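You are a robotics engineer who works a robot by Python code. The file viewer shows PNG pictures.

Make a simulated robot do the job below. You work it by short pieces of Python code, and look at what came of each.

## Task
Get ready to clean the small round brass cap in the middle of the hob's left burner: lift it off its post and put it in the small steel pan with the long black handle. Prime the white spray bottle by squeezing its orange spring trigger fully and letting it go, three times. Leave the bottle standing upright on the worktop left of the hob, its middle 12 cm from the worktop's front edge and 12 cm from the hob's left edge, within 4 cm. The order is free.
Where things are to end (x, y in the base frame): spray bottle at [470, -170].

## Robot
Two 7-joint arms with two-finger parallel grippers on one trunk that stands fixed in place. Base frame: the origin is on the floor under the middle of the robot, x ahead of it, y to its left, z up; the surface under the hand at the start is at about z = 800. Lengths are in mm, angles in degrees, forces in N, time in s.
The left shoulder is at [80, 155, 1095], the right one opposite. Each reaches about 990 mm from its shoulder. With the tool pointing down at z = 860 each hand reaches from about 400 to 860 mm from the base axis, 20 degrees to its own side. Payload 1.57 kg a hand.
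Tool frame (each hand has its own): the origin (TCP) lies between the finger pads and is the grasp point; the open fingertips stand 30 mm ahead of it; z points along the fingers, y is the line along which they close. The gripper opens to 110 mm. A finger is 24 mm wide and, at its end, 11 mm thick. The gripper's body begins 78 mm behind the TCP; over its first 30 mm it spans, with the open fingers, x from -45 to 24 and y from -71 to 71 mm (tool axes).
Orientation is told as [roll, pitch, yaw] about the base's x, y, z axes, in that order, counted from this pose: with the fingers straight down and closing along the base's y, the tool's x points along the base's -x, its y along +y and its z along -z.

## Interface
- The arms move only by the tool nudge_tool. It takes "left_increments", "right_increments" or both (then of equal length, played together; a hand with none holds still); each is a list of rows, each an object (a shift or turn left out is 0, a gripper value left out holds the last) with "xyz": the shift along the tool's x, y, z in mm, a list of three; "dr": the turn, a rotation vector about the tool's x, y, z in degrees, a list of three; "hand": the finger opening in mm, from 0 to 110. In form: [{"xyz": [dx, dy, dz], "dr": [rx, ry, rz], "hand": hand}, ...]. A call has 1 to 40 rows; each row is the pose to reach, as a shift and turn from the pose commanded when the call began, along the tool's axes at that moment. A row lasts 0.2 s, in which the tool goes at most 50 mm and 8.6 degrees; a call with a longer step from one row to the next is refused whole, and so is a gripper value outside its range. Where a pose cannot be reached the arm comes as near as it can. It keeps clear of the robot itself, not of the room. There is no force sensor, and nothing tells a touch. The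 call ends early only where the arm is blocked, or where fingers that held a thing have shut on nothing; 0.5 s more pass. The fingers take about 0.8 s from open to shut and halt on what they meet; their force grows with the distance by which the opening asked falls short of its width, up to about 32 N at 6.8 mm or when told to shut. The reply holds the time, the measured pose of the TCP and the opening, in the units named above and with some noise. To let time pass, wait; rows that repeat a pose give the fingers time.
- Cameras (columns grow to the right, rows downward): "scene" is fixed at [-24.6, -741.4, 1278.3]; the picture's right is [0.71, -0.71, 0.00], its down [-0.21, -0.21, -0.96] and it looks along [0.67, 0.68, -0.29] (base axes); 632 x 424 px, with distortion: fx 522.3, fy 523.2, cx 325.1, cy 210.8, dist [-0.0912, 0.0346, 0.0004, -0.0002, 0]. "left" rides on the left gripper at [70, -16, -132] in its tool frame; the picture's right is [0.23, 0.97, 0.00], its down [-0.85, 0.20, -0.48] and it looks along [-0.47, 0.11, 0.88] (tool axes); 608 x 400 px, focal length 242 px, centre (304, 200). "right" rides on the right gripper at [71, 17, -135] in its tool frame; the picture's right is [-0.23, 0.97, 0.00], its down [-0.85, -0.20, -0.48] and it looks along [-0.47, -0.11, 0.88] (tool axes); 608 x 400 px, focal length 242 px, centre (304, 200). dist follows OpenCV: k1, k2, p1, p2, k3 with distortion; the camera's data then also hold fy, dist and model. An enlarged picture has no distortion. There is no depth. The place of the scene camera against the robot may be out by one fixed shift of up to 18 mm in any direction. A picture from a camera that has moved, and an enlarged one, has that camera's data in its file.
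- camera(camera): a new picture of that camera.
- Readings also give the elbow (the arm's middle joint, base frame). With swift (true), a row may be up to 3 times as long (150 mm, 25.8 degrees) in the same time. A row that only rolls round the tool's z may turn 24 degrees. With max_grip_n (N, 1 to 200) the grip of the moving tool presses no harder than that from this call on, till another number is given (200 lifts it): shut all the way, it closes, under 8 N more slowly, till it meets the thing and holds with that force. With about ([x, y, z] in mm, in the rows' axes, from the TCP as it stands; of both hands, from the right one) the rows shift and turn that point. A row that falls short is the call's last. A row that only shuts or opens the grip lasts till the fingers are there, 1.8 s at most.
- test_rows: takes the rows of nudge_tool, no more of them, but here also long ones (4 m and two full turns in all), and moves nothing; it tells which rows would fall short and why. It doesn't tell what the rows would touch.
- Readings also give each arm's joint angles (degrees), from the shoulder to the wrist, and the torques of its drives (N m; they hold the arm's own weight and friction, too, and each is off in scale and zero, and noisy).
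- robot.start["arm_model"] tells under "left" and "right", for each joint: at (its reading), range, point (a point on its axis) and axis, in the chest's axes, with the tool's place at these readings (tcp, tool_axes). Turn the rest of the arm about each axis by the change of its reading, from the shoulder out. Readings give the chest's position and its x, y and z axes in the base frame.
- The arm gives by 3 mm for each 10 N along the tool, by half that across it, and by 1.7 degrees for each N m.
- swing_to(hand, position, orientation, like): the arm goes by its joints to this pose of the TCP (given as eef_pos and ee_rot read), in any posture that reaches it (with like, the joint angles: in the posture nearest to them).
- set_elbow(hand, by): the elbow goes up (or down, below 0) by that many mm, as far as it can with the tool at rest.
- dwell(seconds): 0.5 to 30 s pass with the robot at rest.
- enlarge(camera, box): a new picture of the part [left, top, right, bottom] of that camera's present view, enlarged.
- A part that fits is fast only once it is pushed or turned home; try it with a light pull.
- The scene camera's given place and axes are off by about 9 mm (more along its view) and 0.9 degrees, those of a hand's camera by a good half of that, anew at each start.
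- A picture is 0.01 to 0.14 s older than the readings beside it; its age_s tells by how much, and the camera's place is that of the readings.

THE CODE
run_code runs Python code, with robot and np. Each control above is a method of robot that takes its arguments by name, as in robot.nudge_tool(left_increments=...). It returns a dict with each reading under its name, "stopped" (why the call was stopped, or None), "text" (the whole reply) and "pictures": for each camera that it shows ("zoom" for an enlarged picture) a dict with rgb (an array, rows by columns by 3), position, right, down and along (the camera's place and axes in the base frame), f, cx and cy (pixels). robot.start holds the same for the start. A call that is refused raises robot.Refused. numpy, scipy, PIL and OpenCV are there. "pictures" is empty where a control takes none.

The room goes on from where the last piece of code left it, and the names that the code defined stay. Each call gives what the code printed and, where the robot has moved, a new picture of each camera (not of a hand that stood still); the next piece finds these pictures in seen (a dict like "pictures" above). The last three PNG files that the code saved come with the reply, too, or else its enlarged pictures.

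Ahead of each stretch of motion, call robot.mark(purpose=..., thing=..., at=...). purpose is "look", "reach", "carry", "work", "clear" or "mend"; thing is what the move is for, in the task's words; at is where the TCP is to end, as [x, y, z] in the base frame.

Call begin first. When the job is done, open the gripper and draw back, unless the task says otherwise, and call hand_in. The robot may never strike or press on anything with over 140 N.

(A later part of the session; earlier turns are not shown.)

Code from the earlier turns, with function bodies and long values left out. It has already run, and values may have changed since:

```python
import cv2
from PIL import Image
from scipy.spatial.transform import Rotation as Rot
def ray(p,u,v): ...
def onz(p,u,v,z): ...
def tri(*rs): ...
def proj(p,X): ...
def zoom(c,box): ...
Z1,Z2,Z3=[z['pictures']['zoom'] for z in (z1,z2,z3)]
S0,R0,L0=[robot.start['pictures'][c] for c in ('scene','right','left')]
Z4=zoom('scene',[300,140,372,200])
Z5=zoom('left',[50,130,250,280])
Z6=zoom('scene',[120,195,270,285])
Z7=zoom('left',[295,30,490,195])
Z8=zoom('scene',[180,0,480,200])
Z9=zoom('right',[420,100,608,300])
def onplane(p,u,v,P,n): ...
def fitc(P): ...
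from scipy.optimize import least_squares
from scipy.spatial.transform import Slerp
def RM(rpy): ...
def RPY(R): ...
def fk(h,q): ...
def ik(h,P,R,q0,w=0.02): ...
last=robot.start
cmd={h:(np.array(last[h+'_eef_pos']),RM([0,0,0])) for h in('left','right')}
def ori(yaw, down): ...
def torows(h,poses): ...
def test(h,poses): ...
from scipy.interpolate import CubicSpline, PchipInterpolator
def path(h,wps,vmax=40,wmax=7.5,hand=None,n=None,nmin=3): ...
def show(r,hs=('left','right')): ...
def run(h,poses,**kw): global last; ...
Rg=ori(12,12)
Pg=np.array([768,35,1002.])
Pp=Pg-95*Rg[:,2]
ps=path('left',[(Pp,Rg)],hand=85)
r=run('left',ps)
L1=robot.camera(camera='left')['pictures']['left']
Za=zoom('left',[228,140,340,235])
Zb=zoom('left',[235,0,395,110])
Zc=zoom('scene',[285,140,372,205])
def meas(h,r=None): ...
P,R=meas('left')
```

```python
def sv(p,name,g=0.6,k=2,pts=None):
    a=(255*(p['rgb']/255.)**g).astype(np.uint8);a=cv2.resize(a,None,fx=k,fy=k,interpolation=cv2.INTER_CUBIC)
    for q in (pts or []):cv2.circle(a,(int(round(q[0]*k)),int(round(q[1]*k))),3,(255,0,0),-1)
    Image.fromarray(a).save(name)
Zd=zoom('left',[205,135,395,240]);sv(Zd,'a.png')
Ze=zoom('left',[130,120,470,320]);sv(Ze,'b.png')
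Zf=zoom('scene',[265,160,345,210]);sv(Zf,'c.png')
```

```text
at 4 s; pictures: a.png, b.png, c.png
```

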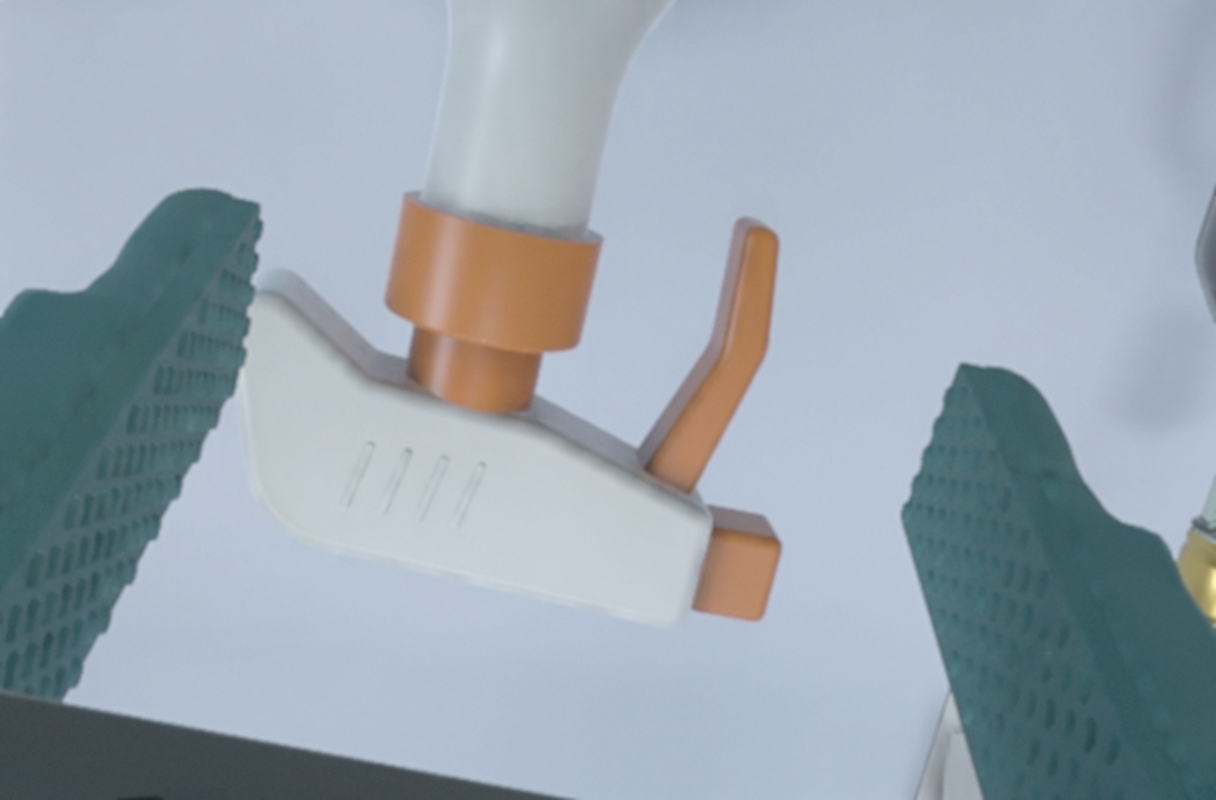

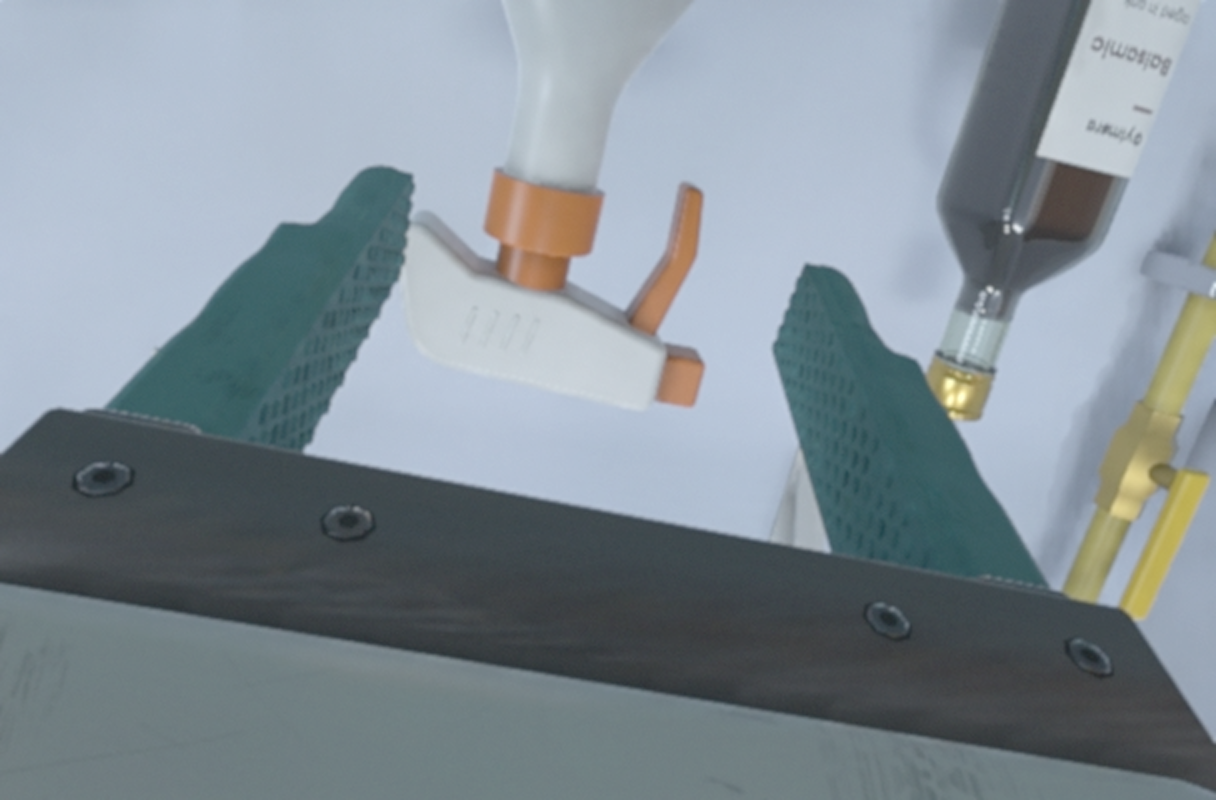

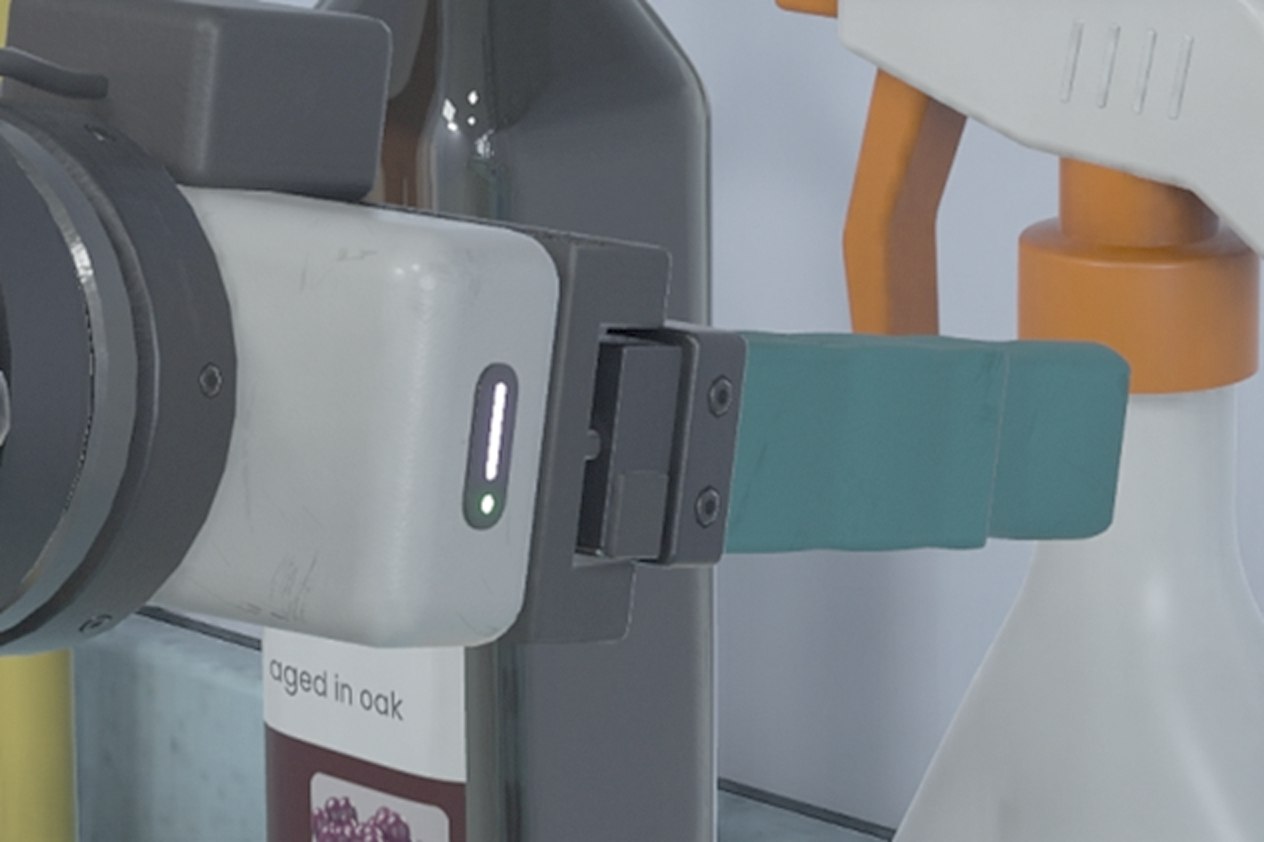

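```python
def camR(p): return np.array([p['right'],p['down'],p['along']]).T
def corr(p,c):
    q=dict(p);R=camR(p);q['position']=np.array(p['position'])+R@c[:3];R2=R@Rot.from_rotvec(np.radians(c[3:])).as_matrix()
    q['right'],q['down'],q['along']=R2.T;return q
TL1=meas('left');TL0=meas('left',robot.start);TR0=meas('right',robot.start)
W=lambda T,x:T[0]+T[1]@np.array(x,float)
known=[('left',Zd,(130,102.5),W(TL1,[11,-42.8,29.5]),1.0),('left',Zd,(122.5,182),W(TL1,[-11,-42.8,29.5]),1.5),('left',Zd,(481,182),W(TL1,[11,42.8,29.5]),1.0),('left',Zd,(451,257),W(TL1,[-11,42.8,29.5]),1.0),
 ('scene',Zf,(563,176),W(TL1,[-11,-52.5,29]),1.5),('scene',Zf,(554,266),W(TL1,[11,-52.5,29]),1.5),
 ('scene',Z8,(359,288),W(TR0,[0,-60.5,30]),1.5),('scene',Z8,(223,268),W(TR0,[0,60.5,30]),1.5),('scene',Z8,(136,310),W(TL0,[0,-60.5,30]),2),('scene',Z8,(70,296),W(TL0,[0,60.5,30]),2),
 ('right',R0,(234,186),W(TR0,[11,-55.3,29.5]),1.5),('right',R0,(386,153),W(TR0,[11,55.3,29.5]),1.5),('right',Z3,(208,39),W(TR0,[11,-55.3,29.5]),1),('right',Z3,(246,132),W(TR0,[-11,-55.3,29.5]),1),('right',Z9,(162,104),W(TR0,[11,55.3,29.5]),1),('right',Z9,(164,160),W(TR0,[-11,55.3,29.5]),1)]
pts={'rib1b':[('scene',Z4,(290,173),.5),('left',Za,(289,241),.5)],'rib1t':[('scene',Z4,(296,138),.5),('left',Za,(274,282),.5)],
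'rib4b':[('scene',Z4,(338,181),.5),('left',Za,(215,228),.5)],'rib4t':[('scene',Z4,(344,144),.5),('left',Za,(198,269),.5)],
'noztop':[('scene',Z4,(162,84),.7),('left',Za,(473,345),.7)],'nozbot':[('scene',Z4,(162,132),.7),('left',Za,(486,293),.7)],
'trigtip':[('scene',Z4,(198,295),.7),('left',Za,(484,90),.7)],'knee':[('scene',Z4,(191,234),1),('left',Za,(477,166),1)],
'tail':[('scene',Z4,(396,252),1),('left',Za,(150,128),1)],'colbot':[('scene',Z4,(322,290),.7),('left',Za,(302,79),.7)],'coltop':[('scene',Z4,(322,234),1),('left',Za,(289,149),1)],
'lemon':[('scene',Z1,(286,342),2),('left',Z5,(394,83),2)],
'stripe':[('scene',Z1,(344,279),1.5),('left',Z5,(277,123),1.5),('left',Zb,(79,61),1)],
'stripe2':[('scene',Z1,(250,260),3),('left',Zb,(482,186),1)],
'hole':[('scene',Z6,(547,101),1.5),('left',Z7,(106,369),1.5)],
'pipe':[('scene',Z1,(121,236),3),('left',L1,(517,76),3),('right',Z9,(582,243),4)],
'balcap':[('scene',Z8,(243,281),2),('left',Ze,(481,195),2)],
'hobc':[('scene',S0,(336,384),2),('right',R0,(292,117),3)],
'pad1':[('scene',S0,(183,295),3),('right',R0,(508,62),3)],
'pad2':[('scene',S0,(269,297),3),('right',Z9,(269,78),3),('left',L0,(191,58),3)],
'pad3':[('scene',Z6,(411,369),3),('right',Z9,(413,20),3),('left',Z7,(33,74),3)],
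'cap':[('scene',Z2,(280,186),1),('right',Z3,(268,204),1)],'pinW':[('scene',Z2,(331,188),1),('right',Z3,(243,224),1)],
}
for i,(a,b) in enumerate([((195,202),(272,148)),((209,128),(338,215)),((287,130),(314,250)),((363,157),(263,260)),((397,201),(217,239)),((165,152),(294,162)),((407,141),(233,283))]):pts['b%d'%i]=[('scene',Z2,a,1),('right',Z3,b,1)]
sym=[((51,239),(544.5,328.5)),((174,260.5),(444,310)),((25,205),(562.5,304.5))]
cams=['scene','left','right']
def ba():
    names=list(pts)
    x0=np.r_[np.zeros(18),np.concatenate([tri(*[ray(p,*uv) for _,p,uv,_ in pts[n]])[0] for n in names]),[40,-88,22,-88,48,-78]]
    def res(x):
        C={c:x[6*i:6*i+6] for i,c in enumerate(cams)};out=[C['scene']/[6,6,10,.6,.6,.6],C['left']/[3,3,4,.35,.35,.35],C['right']/[3,3,4,.35,.35,.35]]
        def e(c,p,uv,X,s):
            q=corr(p,C[c]);return (proj(q,X)-uv)/q['f']*((X-q['position'])@q['along'])/s
        for c,p,uv,X,s in known:out.append(e(c,p,uv,X,s))
        for i,n in enumerate(names):
            for c,p,uv,s in pts[n]:out.append(e(c,p,uv,x[18+3*i:21+3*i],s))
        for i,(a,b) in enumerate(sym):
            y,z=x[-6:][2*i:2*i+2];out+= [e('left',Ze,a,W(TL1,[24,-y,z]),1),e('left',Ze,b,W(TL1,[24,y,z]),1)]
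        return np.concatenate(out)
    s=least_squares(res,x0,loss='soft_l1');x=s.x
    CC={c:x[6*i:6*i+6] for i,c in enumerate(cams)};X={n:x[18+3*i:21+3*i] for i,n in enumerate(names)}
    print(CC,x[-6:],'rms',np.sqrt(np.mean(s.fun**2)));print(s.fun[18:18+2*len(known)])
    return CC,X
CC,X=ba()
for n in X:print(n,X[n])
```

```text
{'scene': array([ 2.4,  2.4, 12.6,  0.3, -0.1, -0.2]), 'left': array([  6.2,   1.7, -16.1,   0.2,  -0.2,  -0.2]), 'right': array([-4.5, -3.5,  1.8, -0.1, -0.1,  0.2])} [ 45.1 -89.   24.8 -88.9  53.3 -81.4] rms 0.5292868323169148
[ 0.7  0.4  0.   0.8 -0.9 -0.2 -0.3 -0.2  0.   0.1 -0.2 -0.6  0.6  0.2
 -0.1 -0.1 -0.   0.2 -0.3  0.3 -0.1 -0.1 -0.8 -0.4  0.1  0.1  0.  -0.6
 -0.5  0.1  0.4  0.3]
rib1b [ 757.7   22.1 1046.7]
rib1t [ 758.3   20.5 1057.7]
rib4b [ 759.7    4.1 1046.8]
rib4t [ 760.2    2.  1058. ]
noztop [ 755.6   75.6 1067. ]
nozbot [ 755.1   75.1 1052.1]
trigtip [ 758.2   62.2 1001.8]
knee [ 758.5   65.5 1020.6]
tail [ 766.   -14.2 1026.9]
colbot [ 769.5   19.6 1009. ]
coltop [ 769.4   19.8 1026.6]
lemon [742.3  15.7 837.1]
stripe [760.3 -29.7 899.5]
stripe2 [749.4  67.  899. ]
hole [702.1 245.4 901. ]
pipe [901.9 434.1 799.1]
balcap [ 858.8  255.4 1081.2]
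hobc [ 449.4 -290.5  817.1]
pad1 [448.8 136.8 809.4]
pad2 [572.8  14.1 805.8]
pad3 [543.6 157.1 808.8]
cap [ 682.  -457.2  853.6]
pinW [ 690.1 -476.9  858.1]
b0 [ 638.5 -438.6  856.1]
b1 [ 700.1 -412.9  857.1]
b2 [ 726.3 -438.8  856. ]
b3 [ 724.8 -475.4  857.7]
b4 [ 700.7 -500.7  856.6]
b5 [ 641.8 -421.5  872.6]
b6 [ 725.8 -493.7  874. ]
at 4 s; pictures: none, as the robot has not moved
```

```python
Cb=np.array([769.5,19.7,1005.]);Rg=ori(6.5,12);tv=Rg[:,1];print(tv)
Pg=Cb+tv*15.5
def carry_wps(Pq,tq,yw):
    Rt=ori(yw,12);Pt=np.array([471,-170,Pq[2]])+Rt[:,1]*tq
    return [(Pq+[-6,0,22],Rg),(np.array([690,0,Pq[2]+38]),ori(-22,12)),(np.array([575,-85,Pq[2]+38]),ori(-58,12)),(Pt+[0,0,12],Rt)],Pt,Rt
sav=cmd['left']
for yw in (-70,-78,-85):
    cmd['left']=(Cb+tv*8,Rg);w,Pt,Rt=carry_wps(Cb+tv*8,8,yw);ps=path('left',w,vmax=32,wmax=6);cmd['left']=sav
    print(yw,len(ps),test('left',[(Pg,Rg)]+ps+[(Pt,Rt),(Pt-65*Rt[:,2],Rt)]))
```

```text
[-0.1  1.   0. ]
-70 18 every row is in reach
-78 18 every row is in reach
-85 18 every row is in reach
at 4 s; pictures: scene
```

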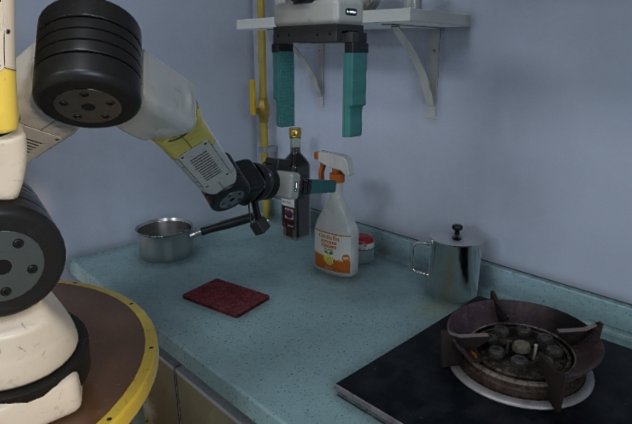

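```python
Pg=Cb+tv*15.0+[0,0,-0.7]
ps=path('left',[(Pg-52*Rg[:,2],Rg),(Pg,Rg)],vmax=22,wmax=4)
robot.mark(purpose='reach',thing='orange spring trigger of the spray bottle',at=Pg.tolist())
r=run('left',ps)
Zg=zoom('left',[190,90,410,260]);Zh=zoom('scene',[295,140,385,205])
q=corr(Zg,CC['left']);sv(Zg,'a.png',pts=[proj(q,X[n]) for n in ('trigtip','knee','colbot','tail','rib1b','noztop')]);sv(Zh,'b.png')
print(r['left_elbow'])
```

```text
left [766.2, 35.3, 1003.3] [0.4, -78.2, 6.0] w 85.0 q [-62.4, 70.6, -63.2, 113.5, 15.5, -39.1, 42.7] tau [-2.4, -22.71, -7.34, -3.7, 0.56, -0.81, -0.13]
t 6.2 stopped None
[284.8, -140.7, 1258.6]
at 6 s; pictures: scene, left, a.png, b.png
```

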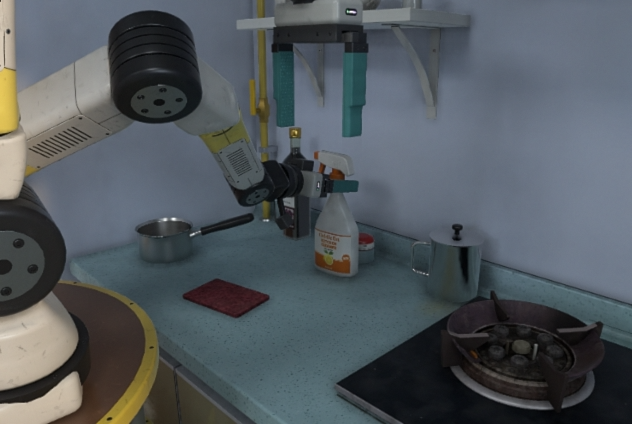

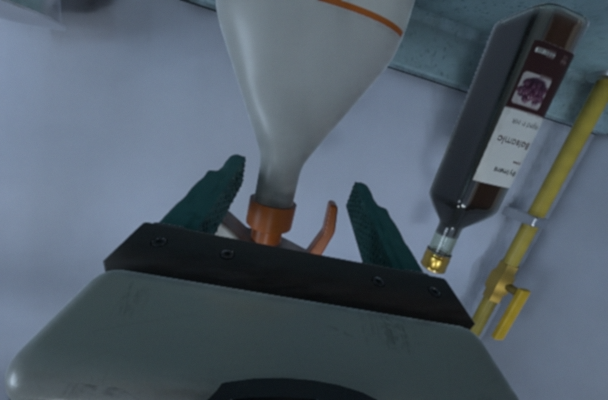

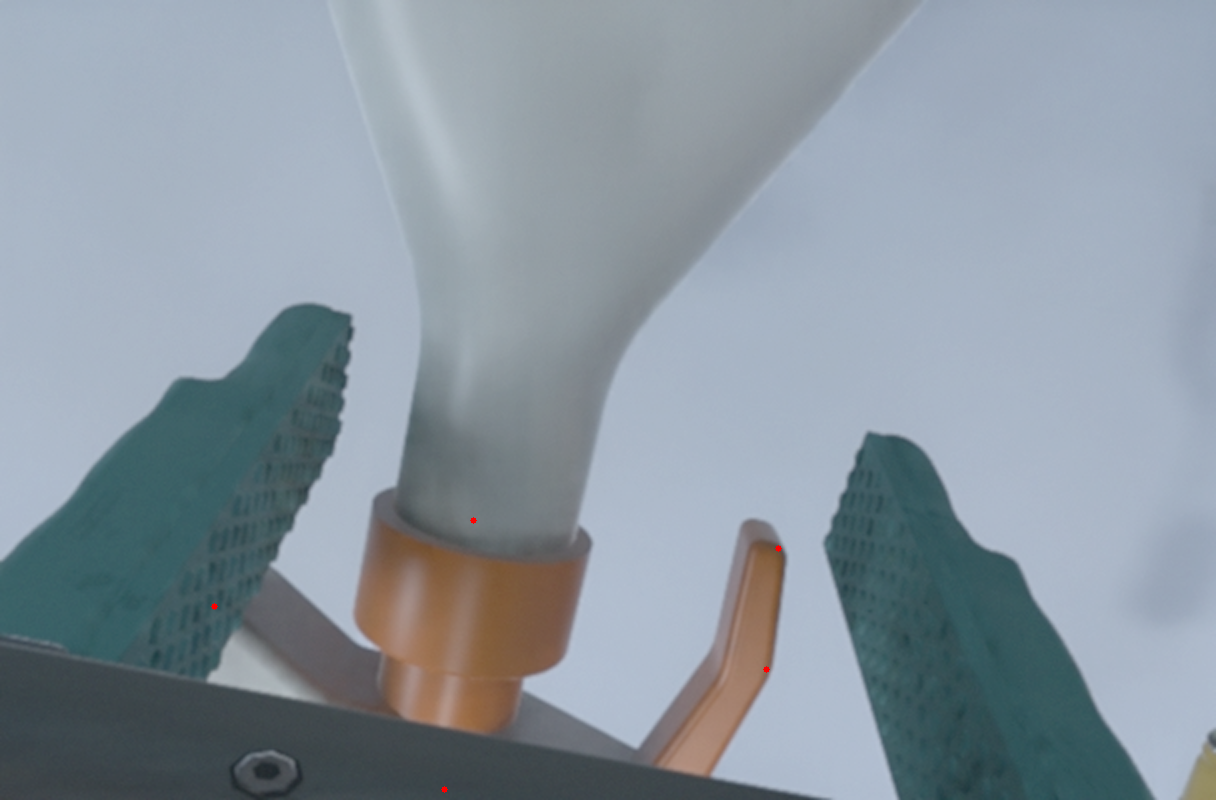

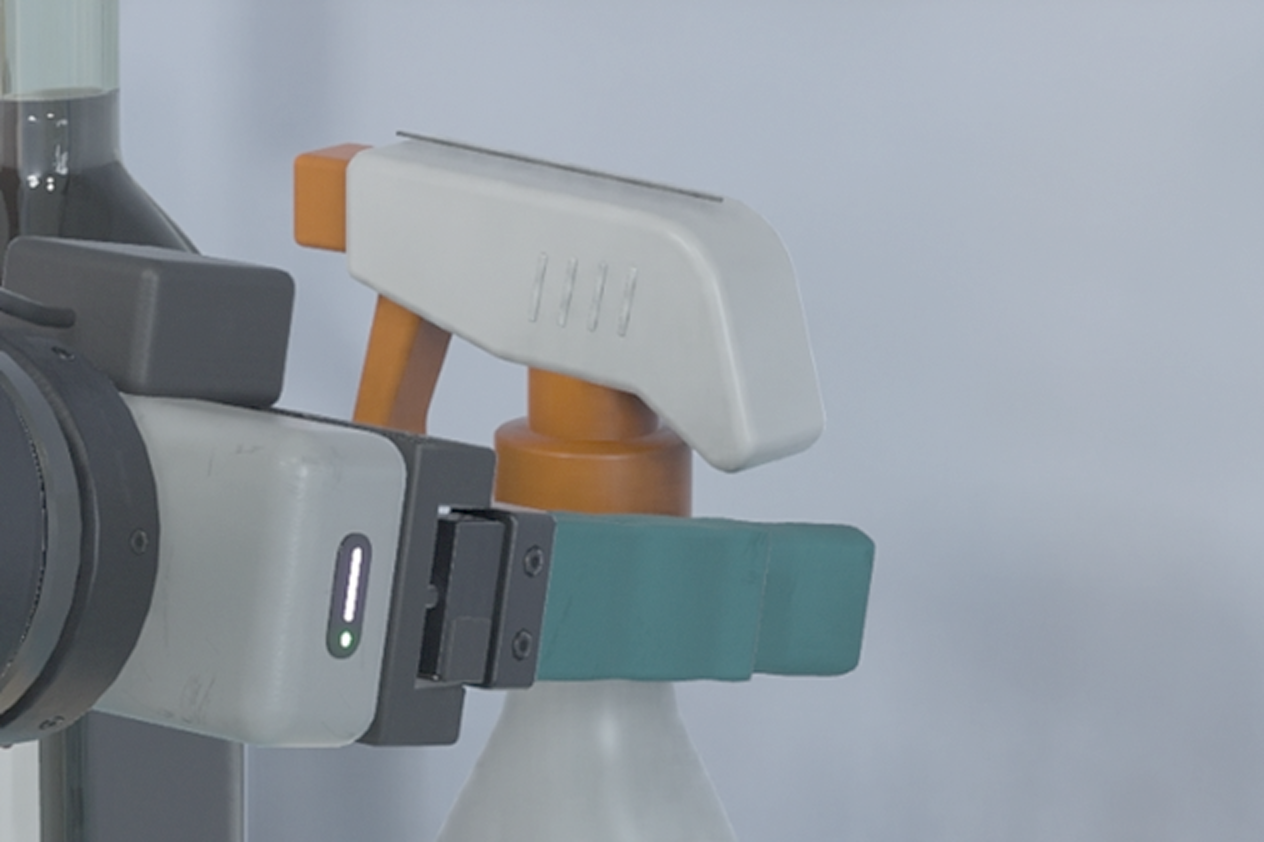

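```python
Cb=np.array([769.5,20.0,1005.5])
def sq(seq): return [(Cb+tv*t,Rg,w) for t,w in seq]
robot.mark(purpose='work',thing='orange spring trigger (first squeeze)',at=(Cb+tv*8).tolist())
r=run('left',sq([(15,68),(14.8,63),(14.2,59),(13,55),(11.5,51),(10,47),(9,47)]))
Zi=zoom('left',[190,90,410,260]);Zj=zoom('scene',[280,130,400,290])
sv(Zi,'a.png');sv(Zj,'b.png')
```

```text
left [766.8, 29.2, 1004.7] [0.0, -77.9, 6.4] w 51.6 q [-63.0, 70.3, -63.1, 113.0, 15.8, -37.8, 42.4] tau [-3.09, -23.14, -7.77, -4.08, 0.37, -1.02, -0.23]
t 8.7 stopped None
at 9 s; pictures: scene, left, a.png, b.png
```

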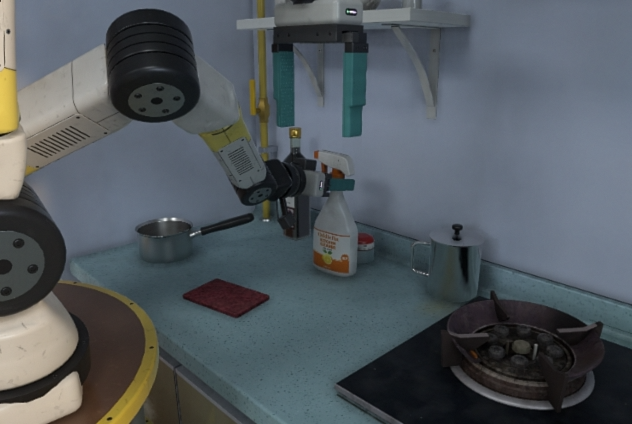

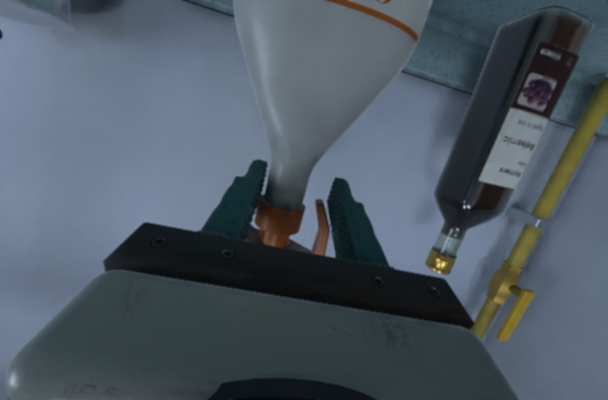

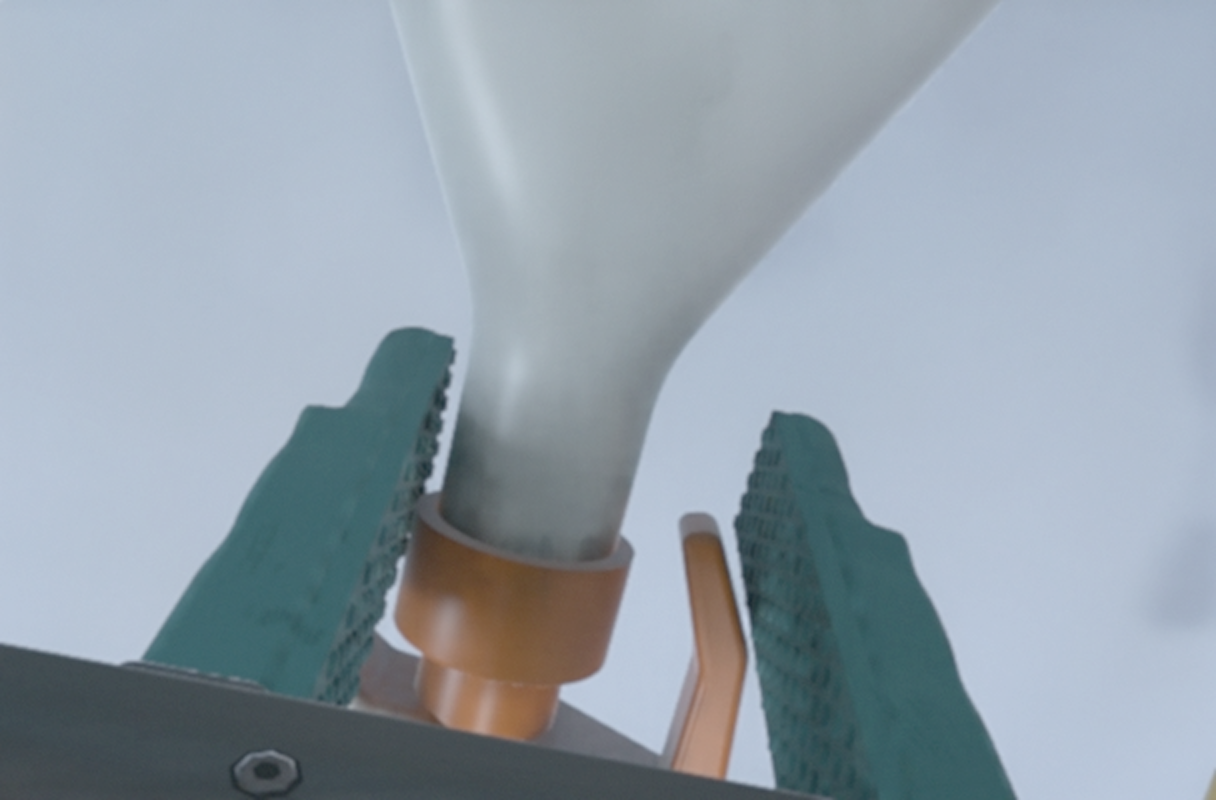

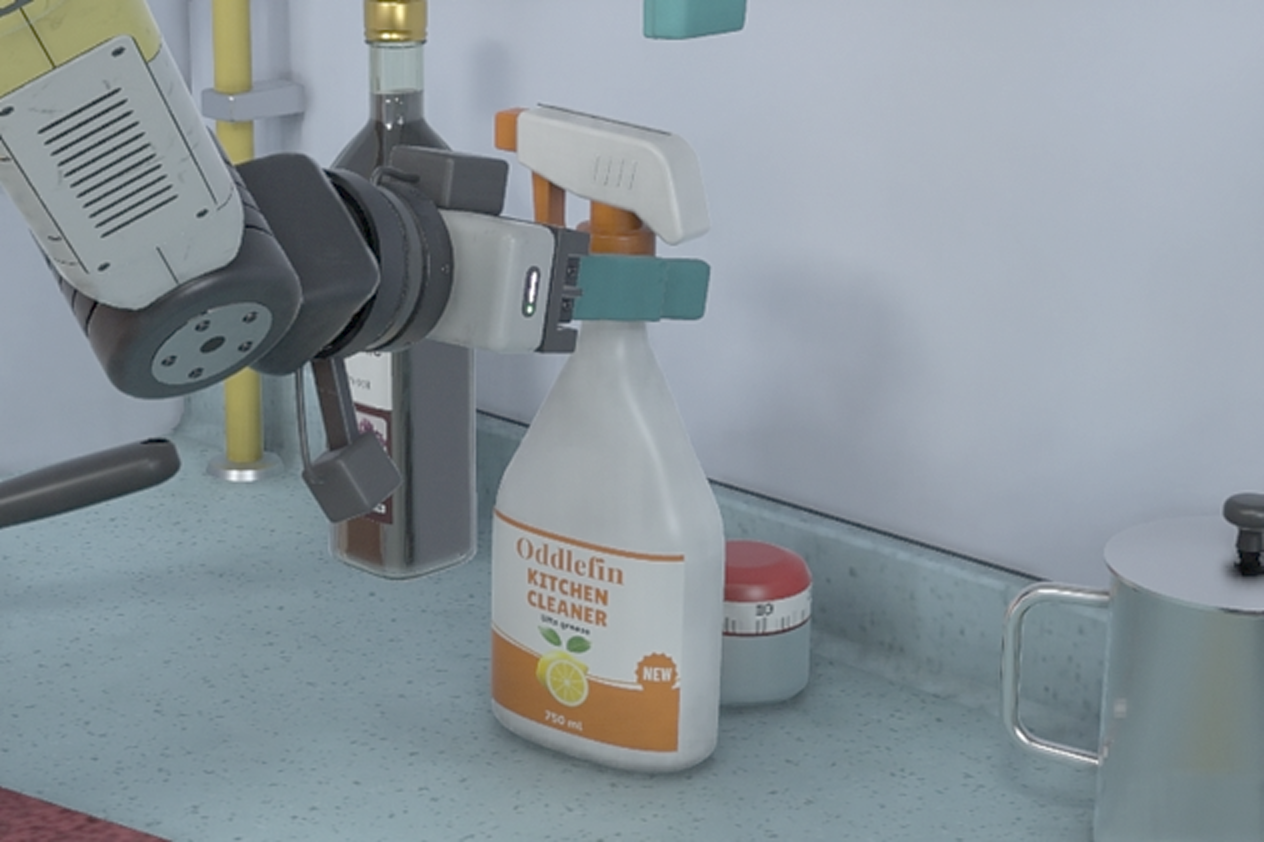

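```python
r=run('left',sq([(8.5,0),(8.5,0),(8.5,0)]))
Zk=zoom('left',[190,90,410,260]);Zl=zoom('scene',[280,130,400,290])
sv(Zk,'a.png');sv(Zl,'b.png')
print([robot.camera(camera='left')['left_gripper_width'] for _ in range(2)])
```

```text
left [768.1, 28.5, 1004.7] [-0.5, -77.8, 6.9] w 51.6 q [-62.9, 70.2, -63.0, 112.8, 15.6, -37.6, 42.4] tau [-3.3, -23.38, -7.93, -4.32, 0.53, -0.93, -0.22]
t 9.5 stopped None
Traceback (most recent call last):
  File "code15", line 5, in <module>
    print([robot.camera(camera='left')['left_gripper_width'] for _ in range(2)])
           ~~~~~~~~~~~~~~~~~~~~~~~~~~~^^^^^^^^^^^^^^^^^^^^^^
KeyError: 'left_gripper_width'
at 10 s; pictures: scene, a.png, b.png
```

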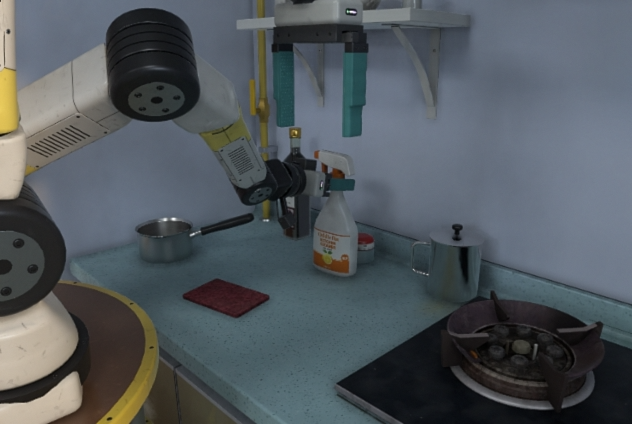

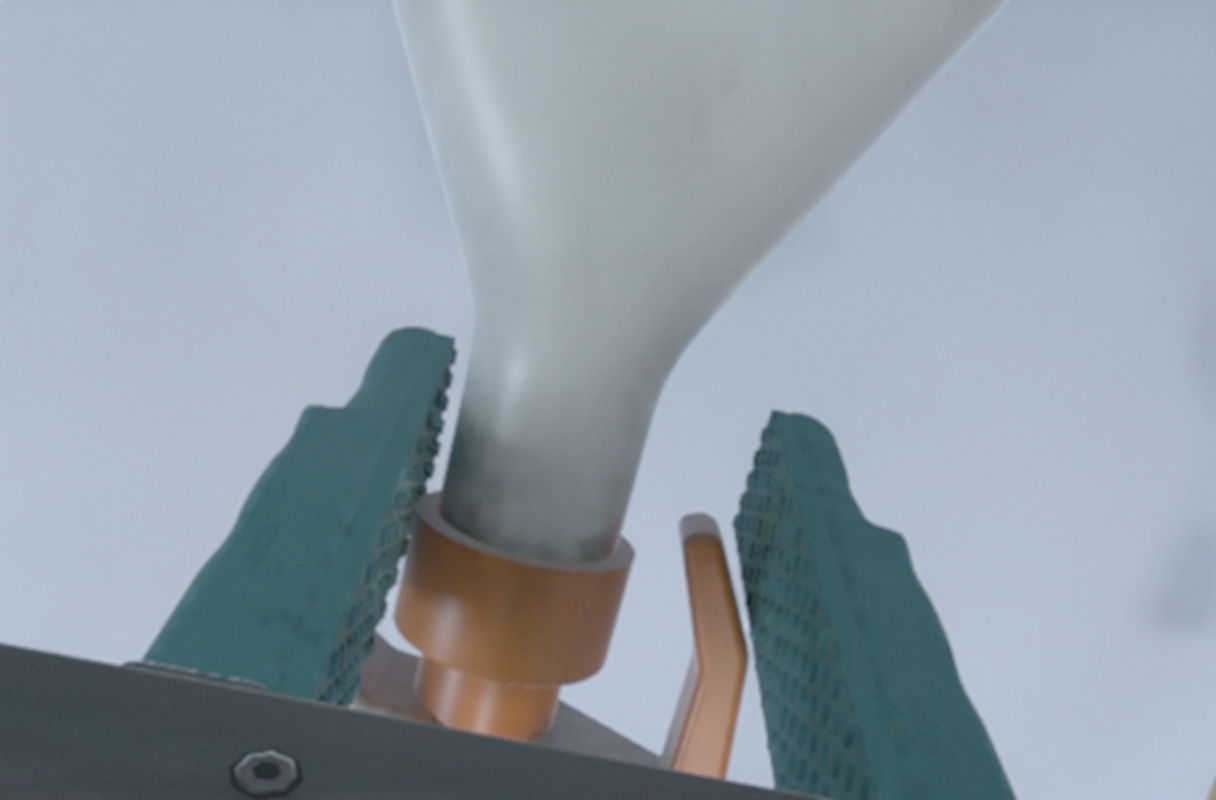

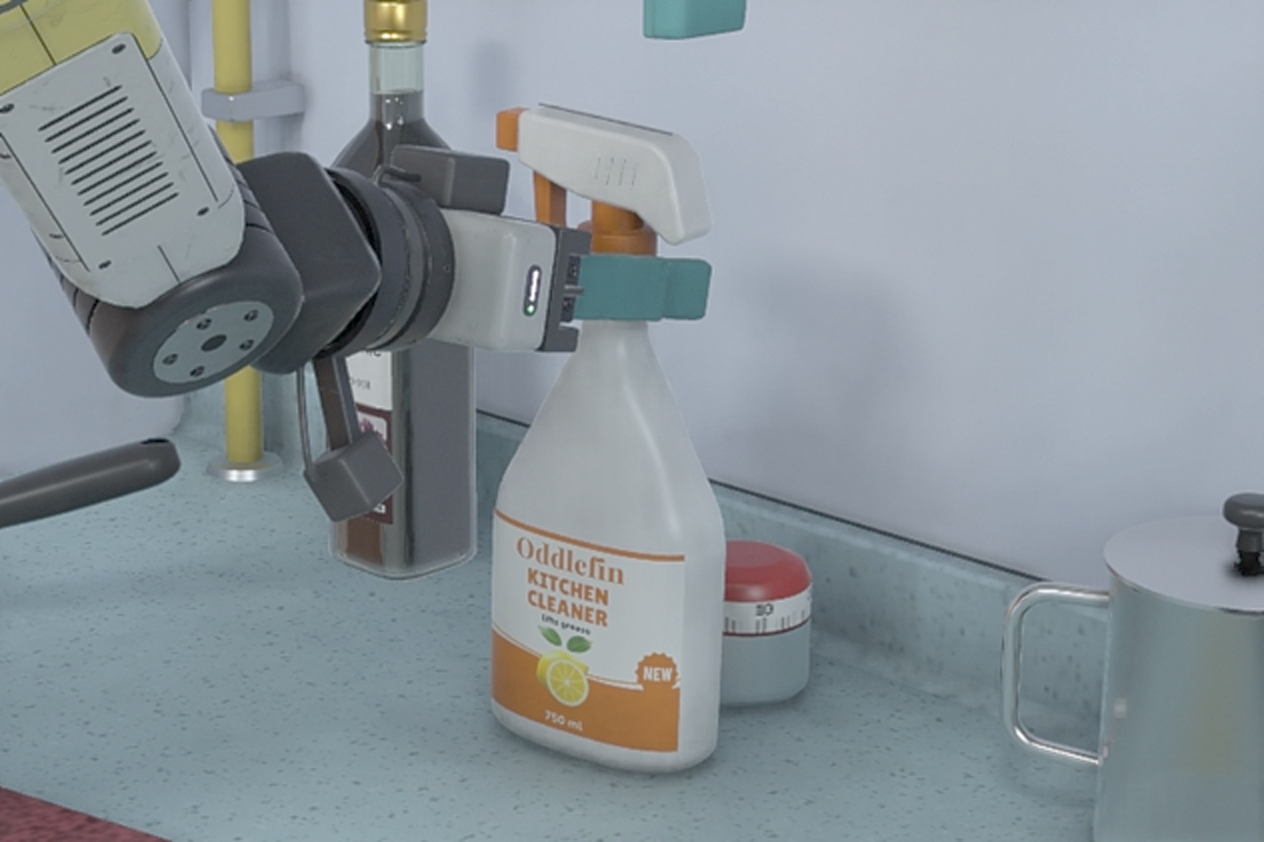

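```python
robot.mark(purpose='work',thing='orange spring trigger (let go, first time)',at=(Cb+tv*16).tolist())
r=run('left',sq([(9,52),(10.5,57),(13,62),(15,66),(16,71)]))
Zm=zoom('left',[190,90,410,260]);Zn=zoom('scene',[280,130,400,290])
q=corr(Zm,CC['left']);sv(Zm,'a.png',pts=[proj(q,X[n]) for n in ('trigtip','knee','colbot')]);sv(Zn,'b.png')
```

```text
left [767.1, 34.1, 1005.5] [-0.4, -78.1, 6.6] w 70.9 q [-62.2, 70.1, -63.0, 113.5, 15.2, -39.1, 42.5] tau [-3.04, -21.78, -7.5, -3.15, 0.66, -0.85, -0.12]
t 11.0 stopped None
at 11 s; pictures: scene, left, a.png, b.png
```

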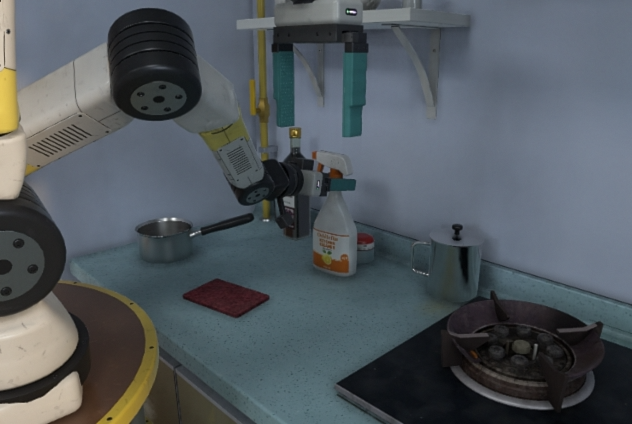

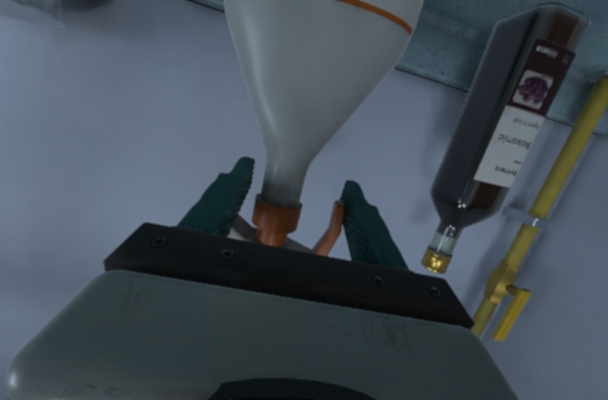

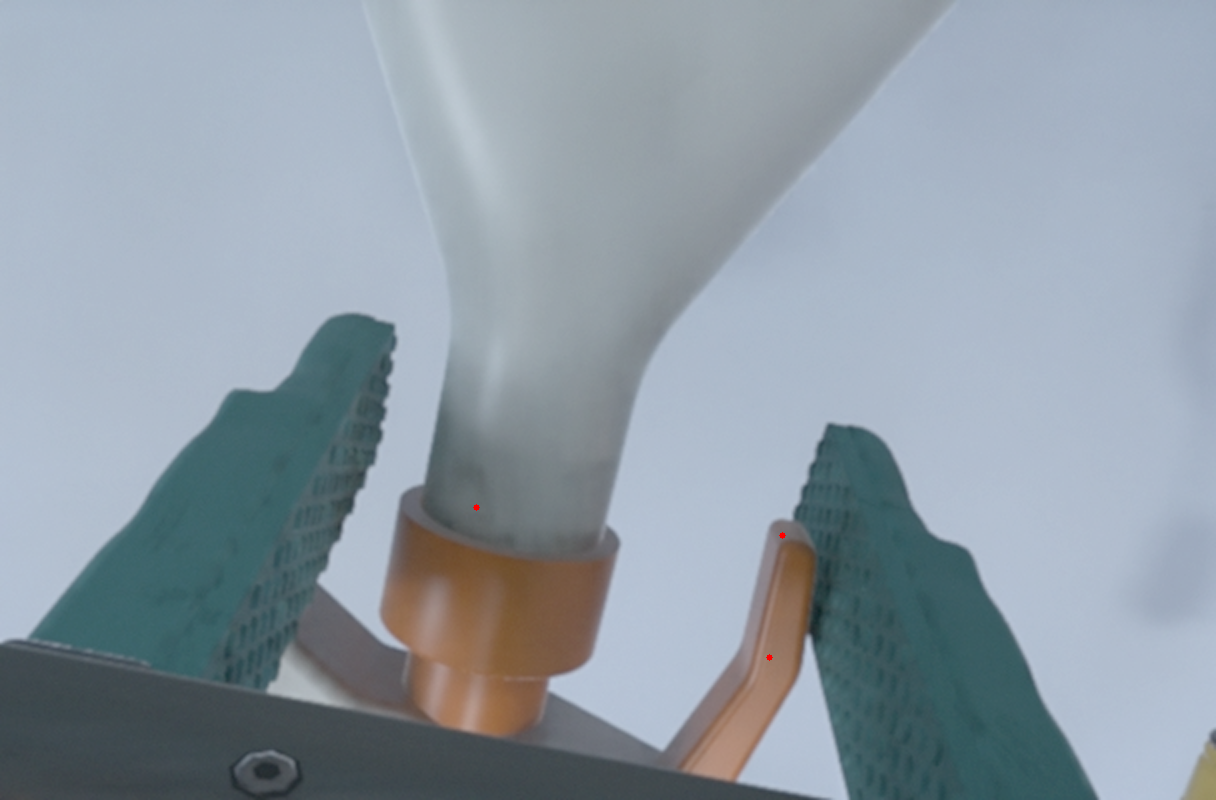

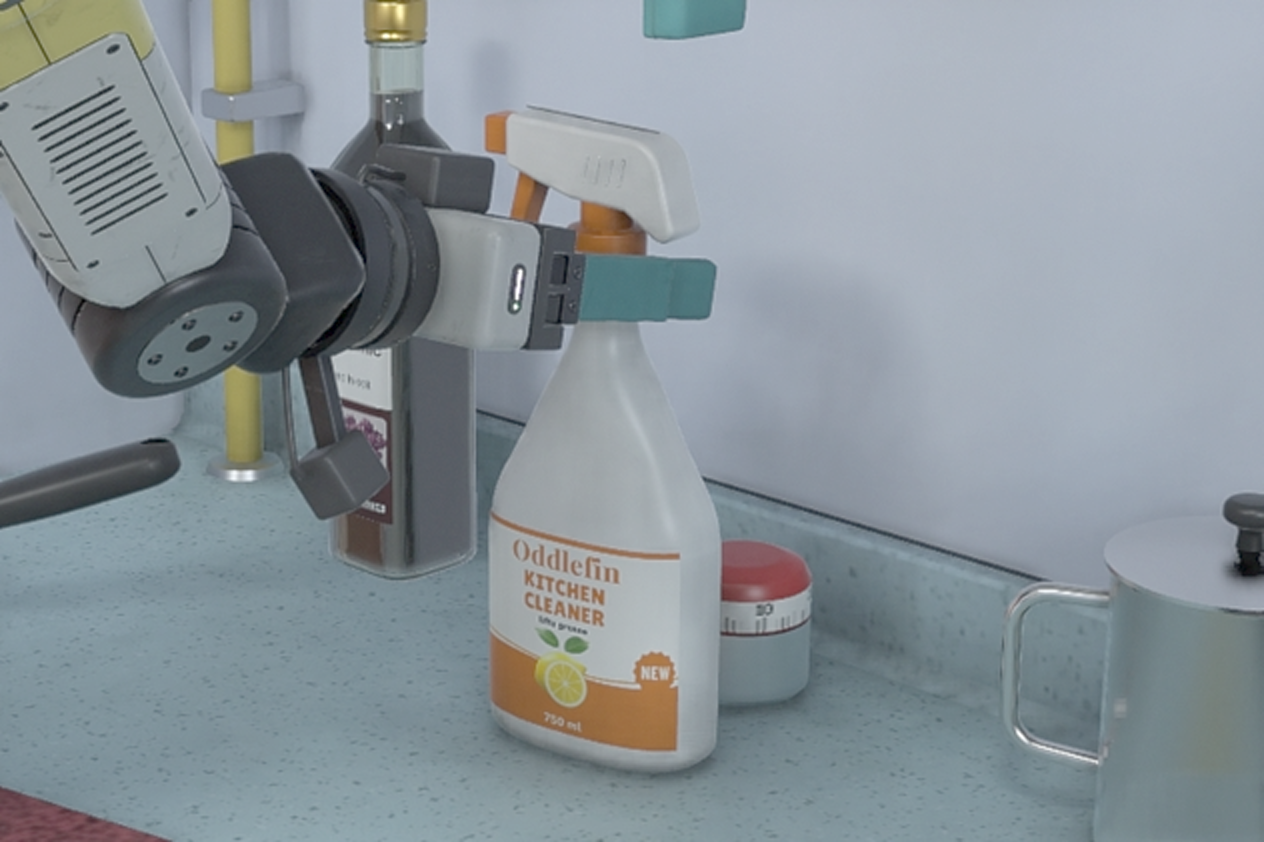

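```python
Cb=Cb+tv*4.0
robot.mark(purpose='work',thing='orange spring trigger (second squeeze)',at=(Cb+tv*10).tolist())
r=run('left',sq([(14,63),(14,58),(12.5,53),(11,47),(10,0)]))
Zo=zoom('left',[190,90,410,260])
robot.mark(purpose='work',thing='orange spring trigger (let go, second time)',at=(Cb+tv*17).tolist())
r=run('left',sq([(11,54),(13.5,60),(16,66),(17.5,72)]))
Zp=zoom('left',[190,90,410,260]);Zq=zoom('scene',[280,130,400,290])
q=corr(Zp,CC['left']);sv(Zo,'a.png',k=1);sv(Zp,'b.png',pts=[proj(q,X[n]+tv*4) for n in ('trigtip','knee','colbot')]);sv(Zq,'c.png')
```

```text
left [766.8, 33.9, 1005.3] [-0.1, -78.0, 6.5] w 51.8 q [-62.2, 70.0, -62.9, 113.5, 15.2, -38.9, 42.3] tau [-3.22, -23.53, -7.92, -4.48, 0.64, -1.22, -0.13]
t 12.6 stopped None
left [765.5, 41.4, 1006.7] [-0.6, -77.9, 6.9] w 72.0 q [-61.5, 69.2, -62.8, 113.9, 14.2, -39.7, 42.5] tau [-3.33, -21.93, -7.84, -3.71, 0.73, -0.71, -0.17]
t 14.0 stopped None
at 14 s; pictures: scene, left, a.png, b.png, c.png
```

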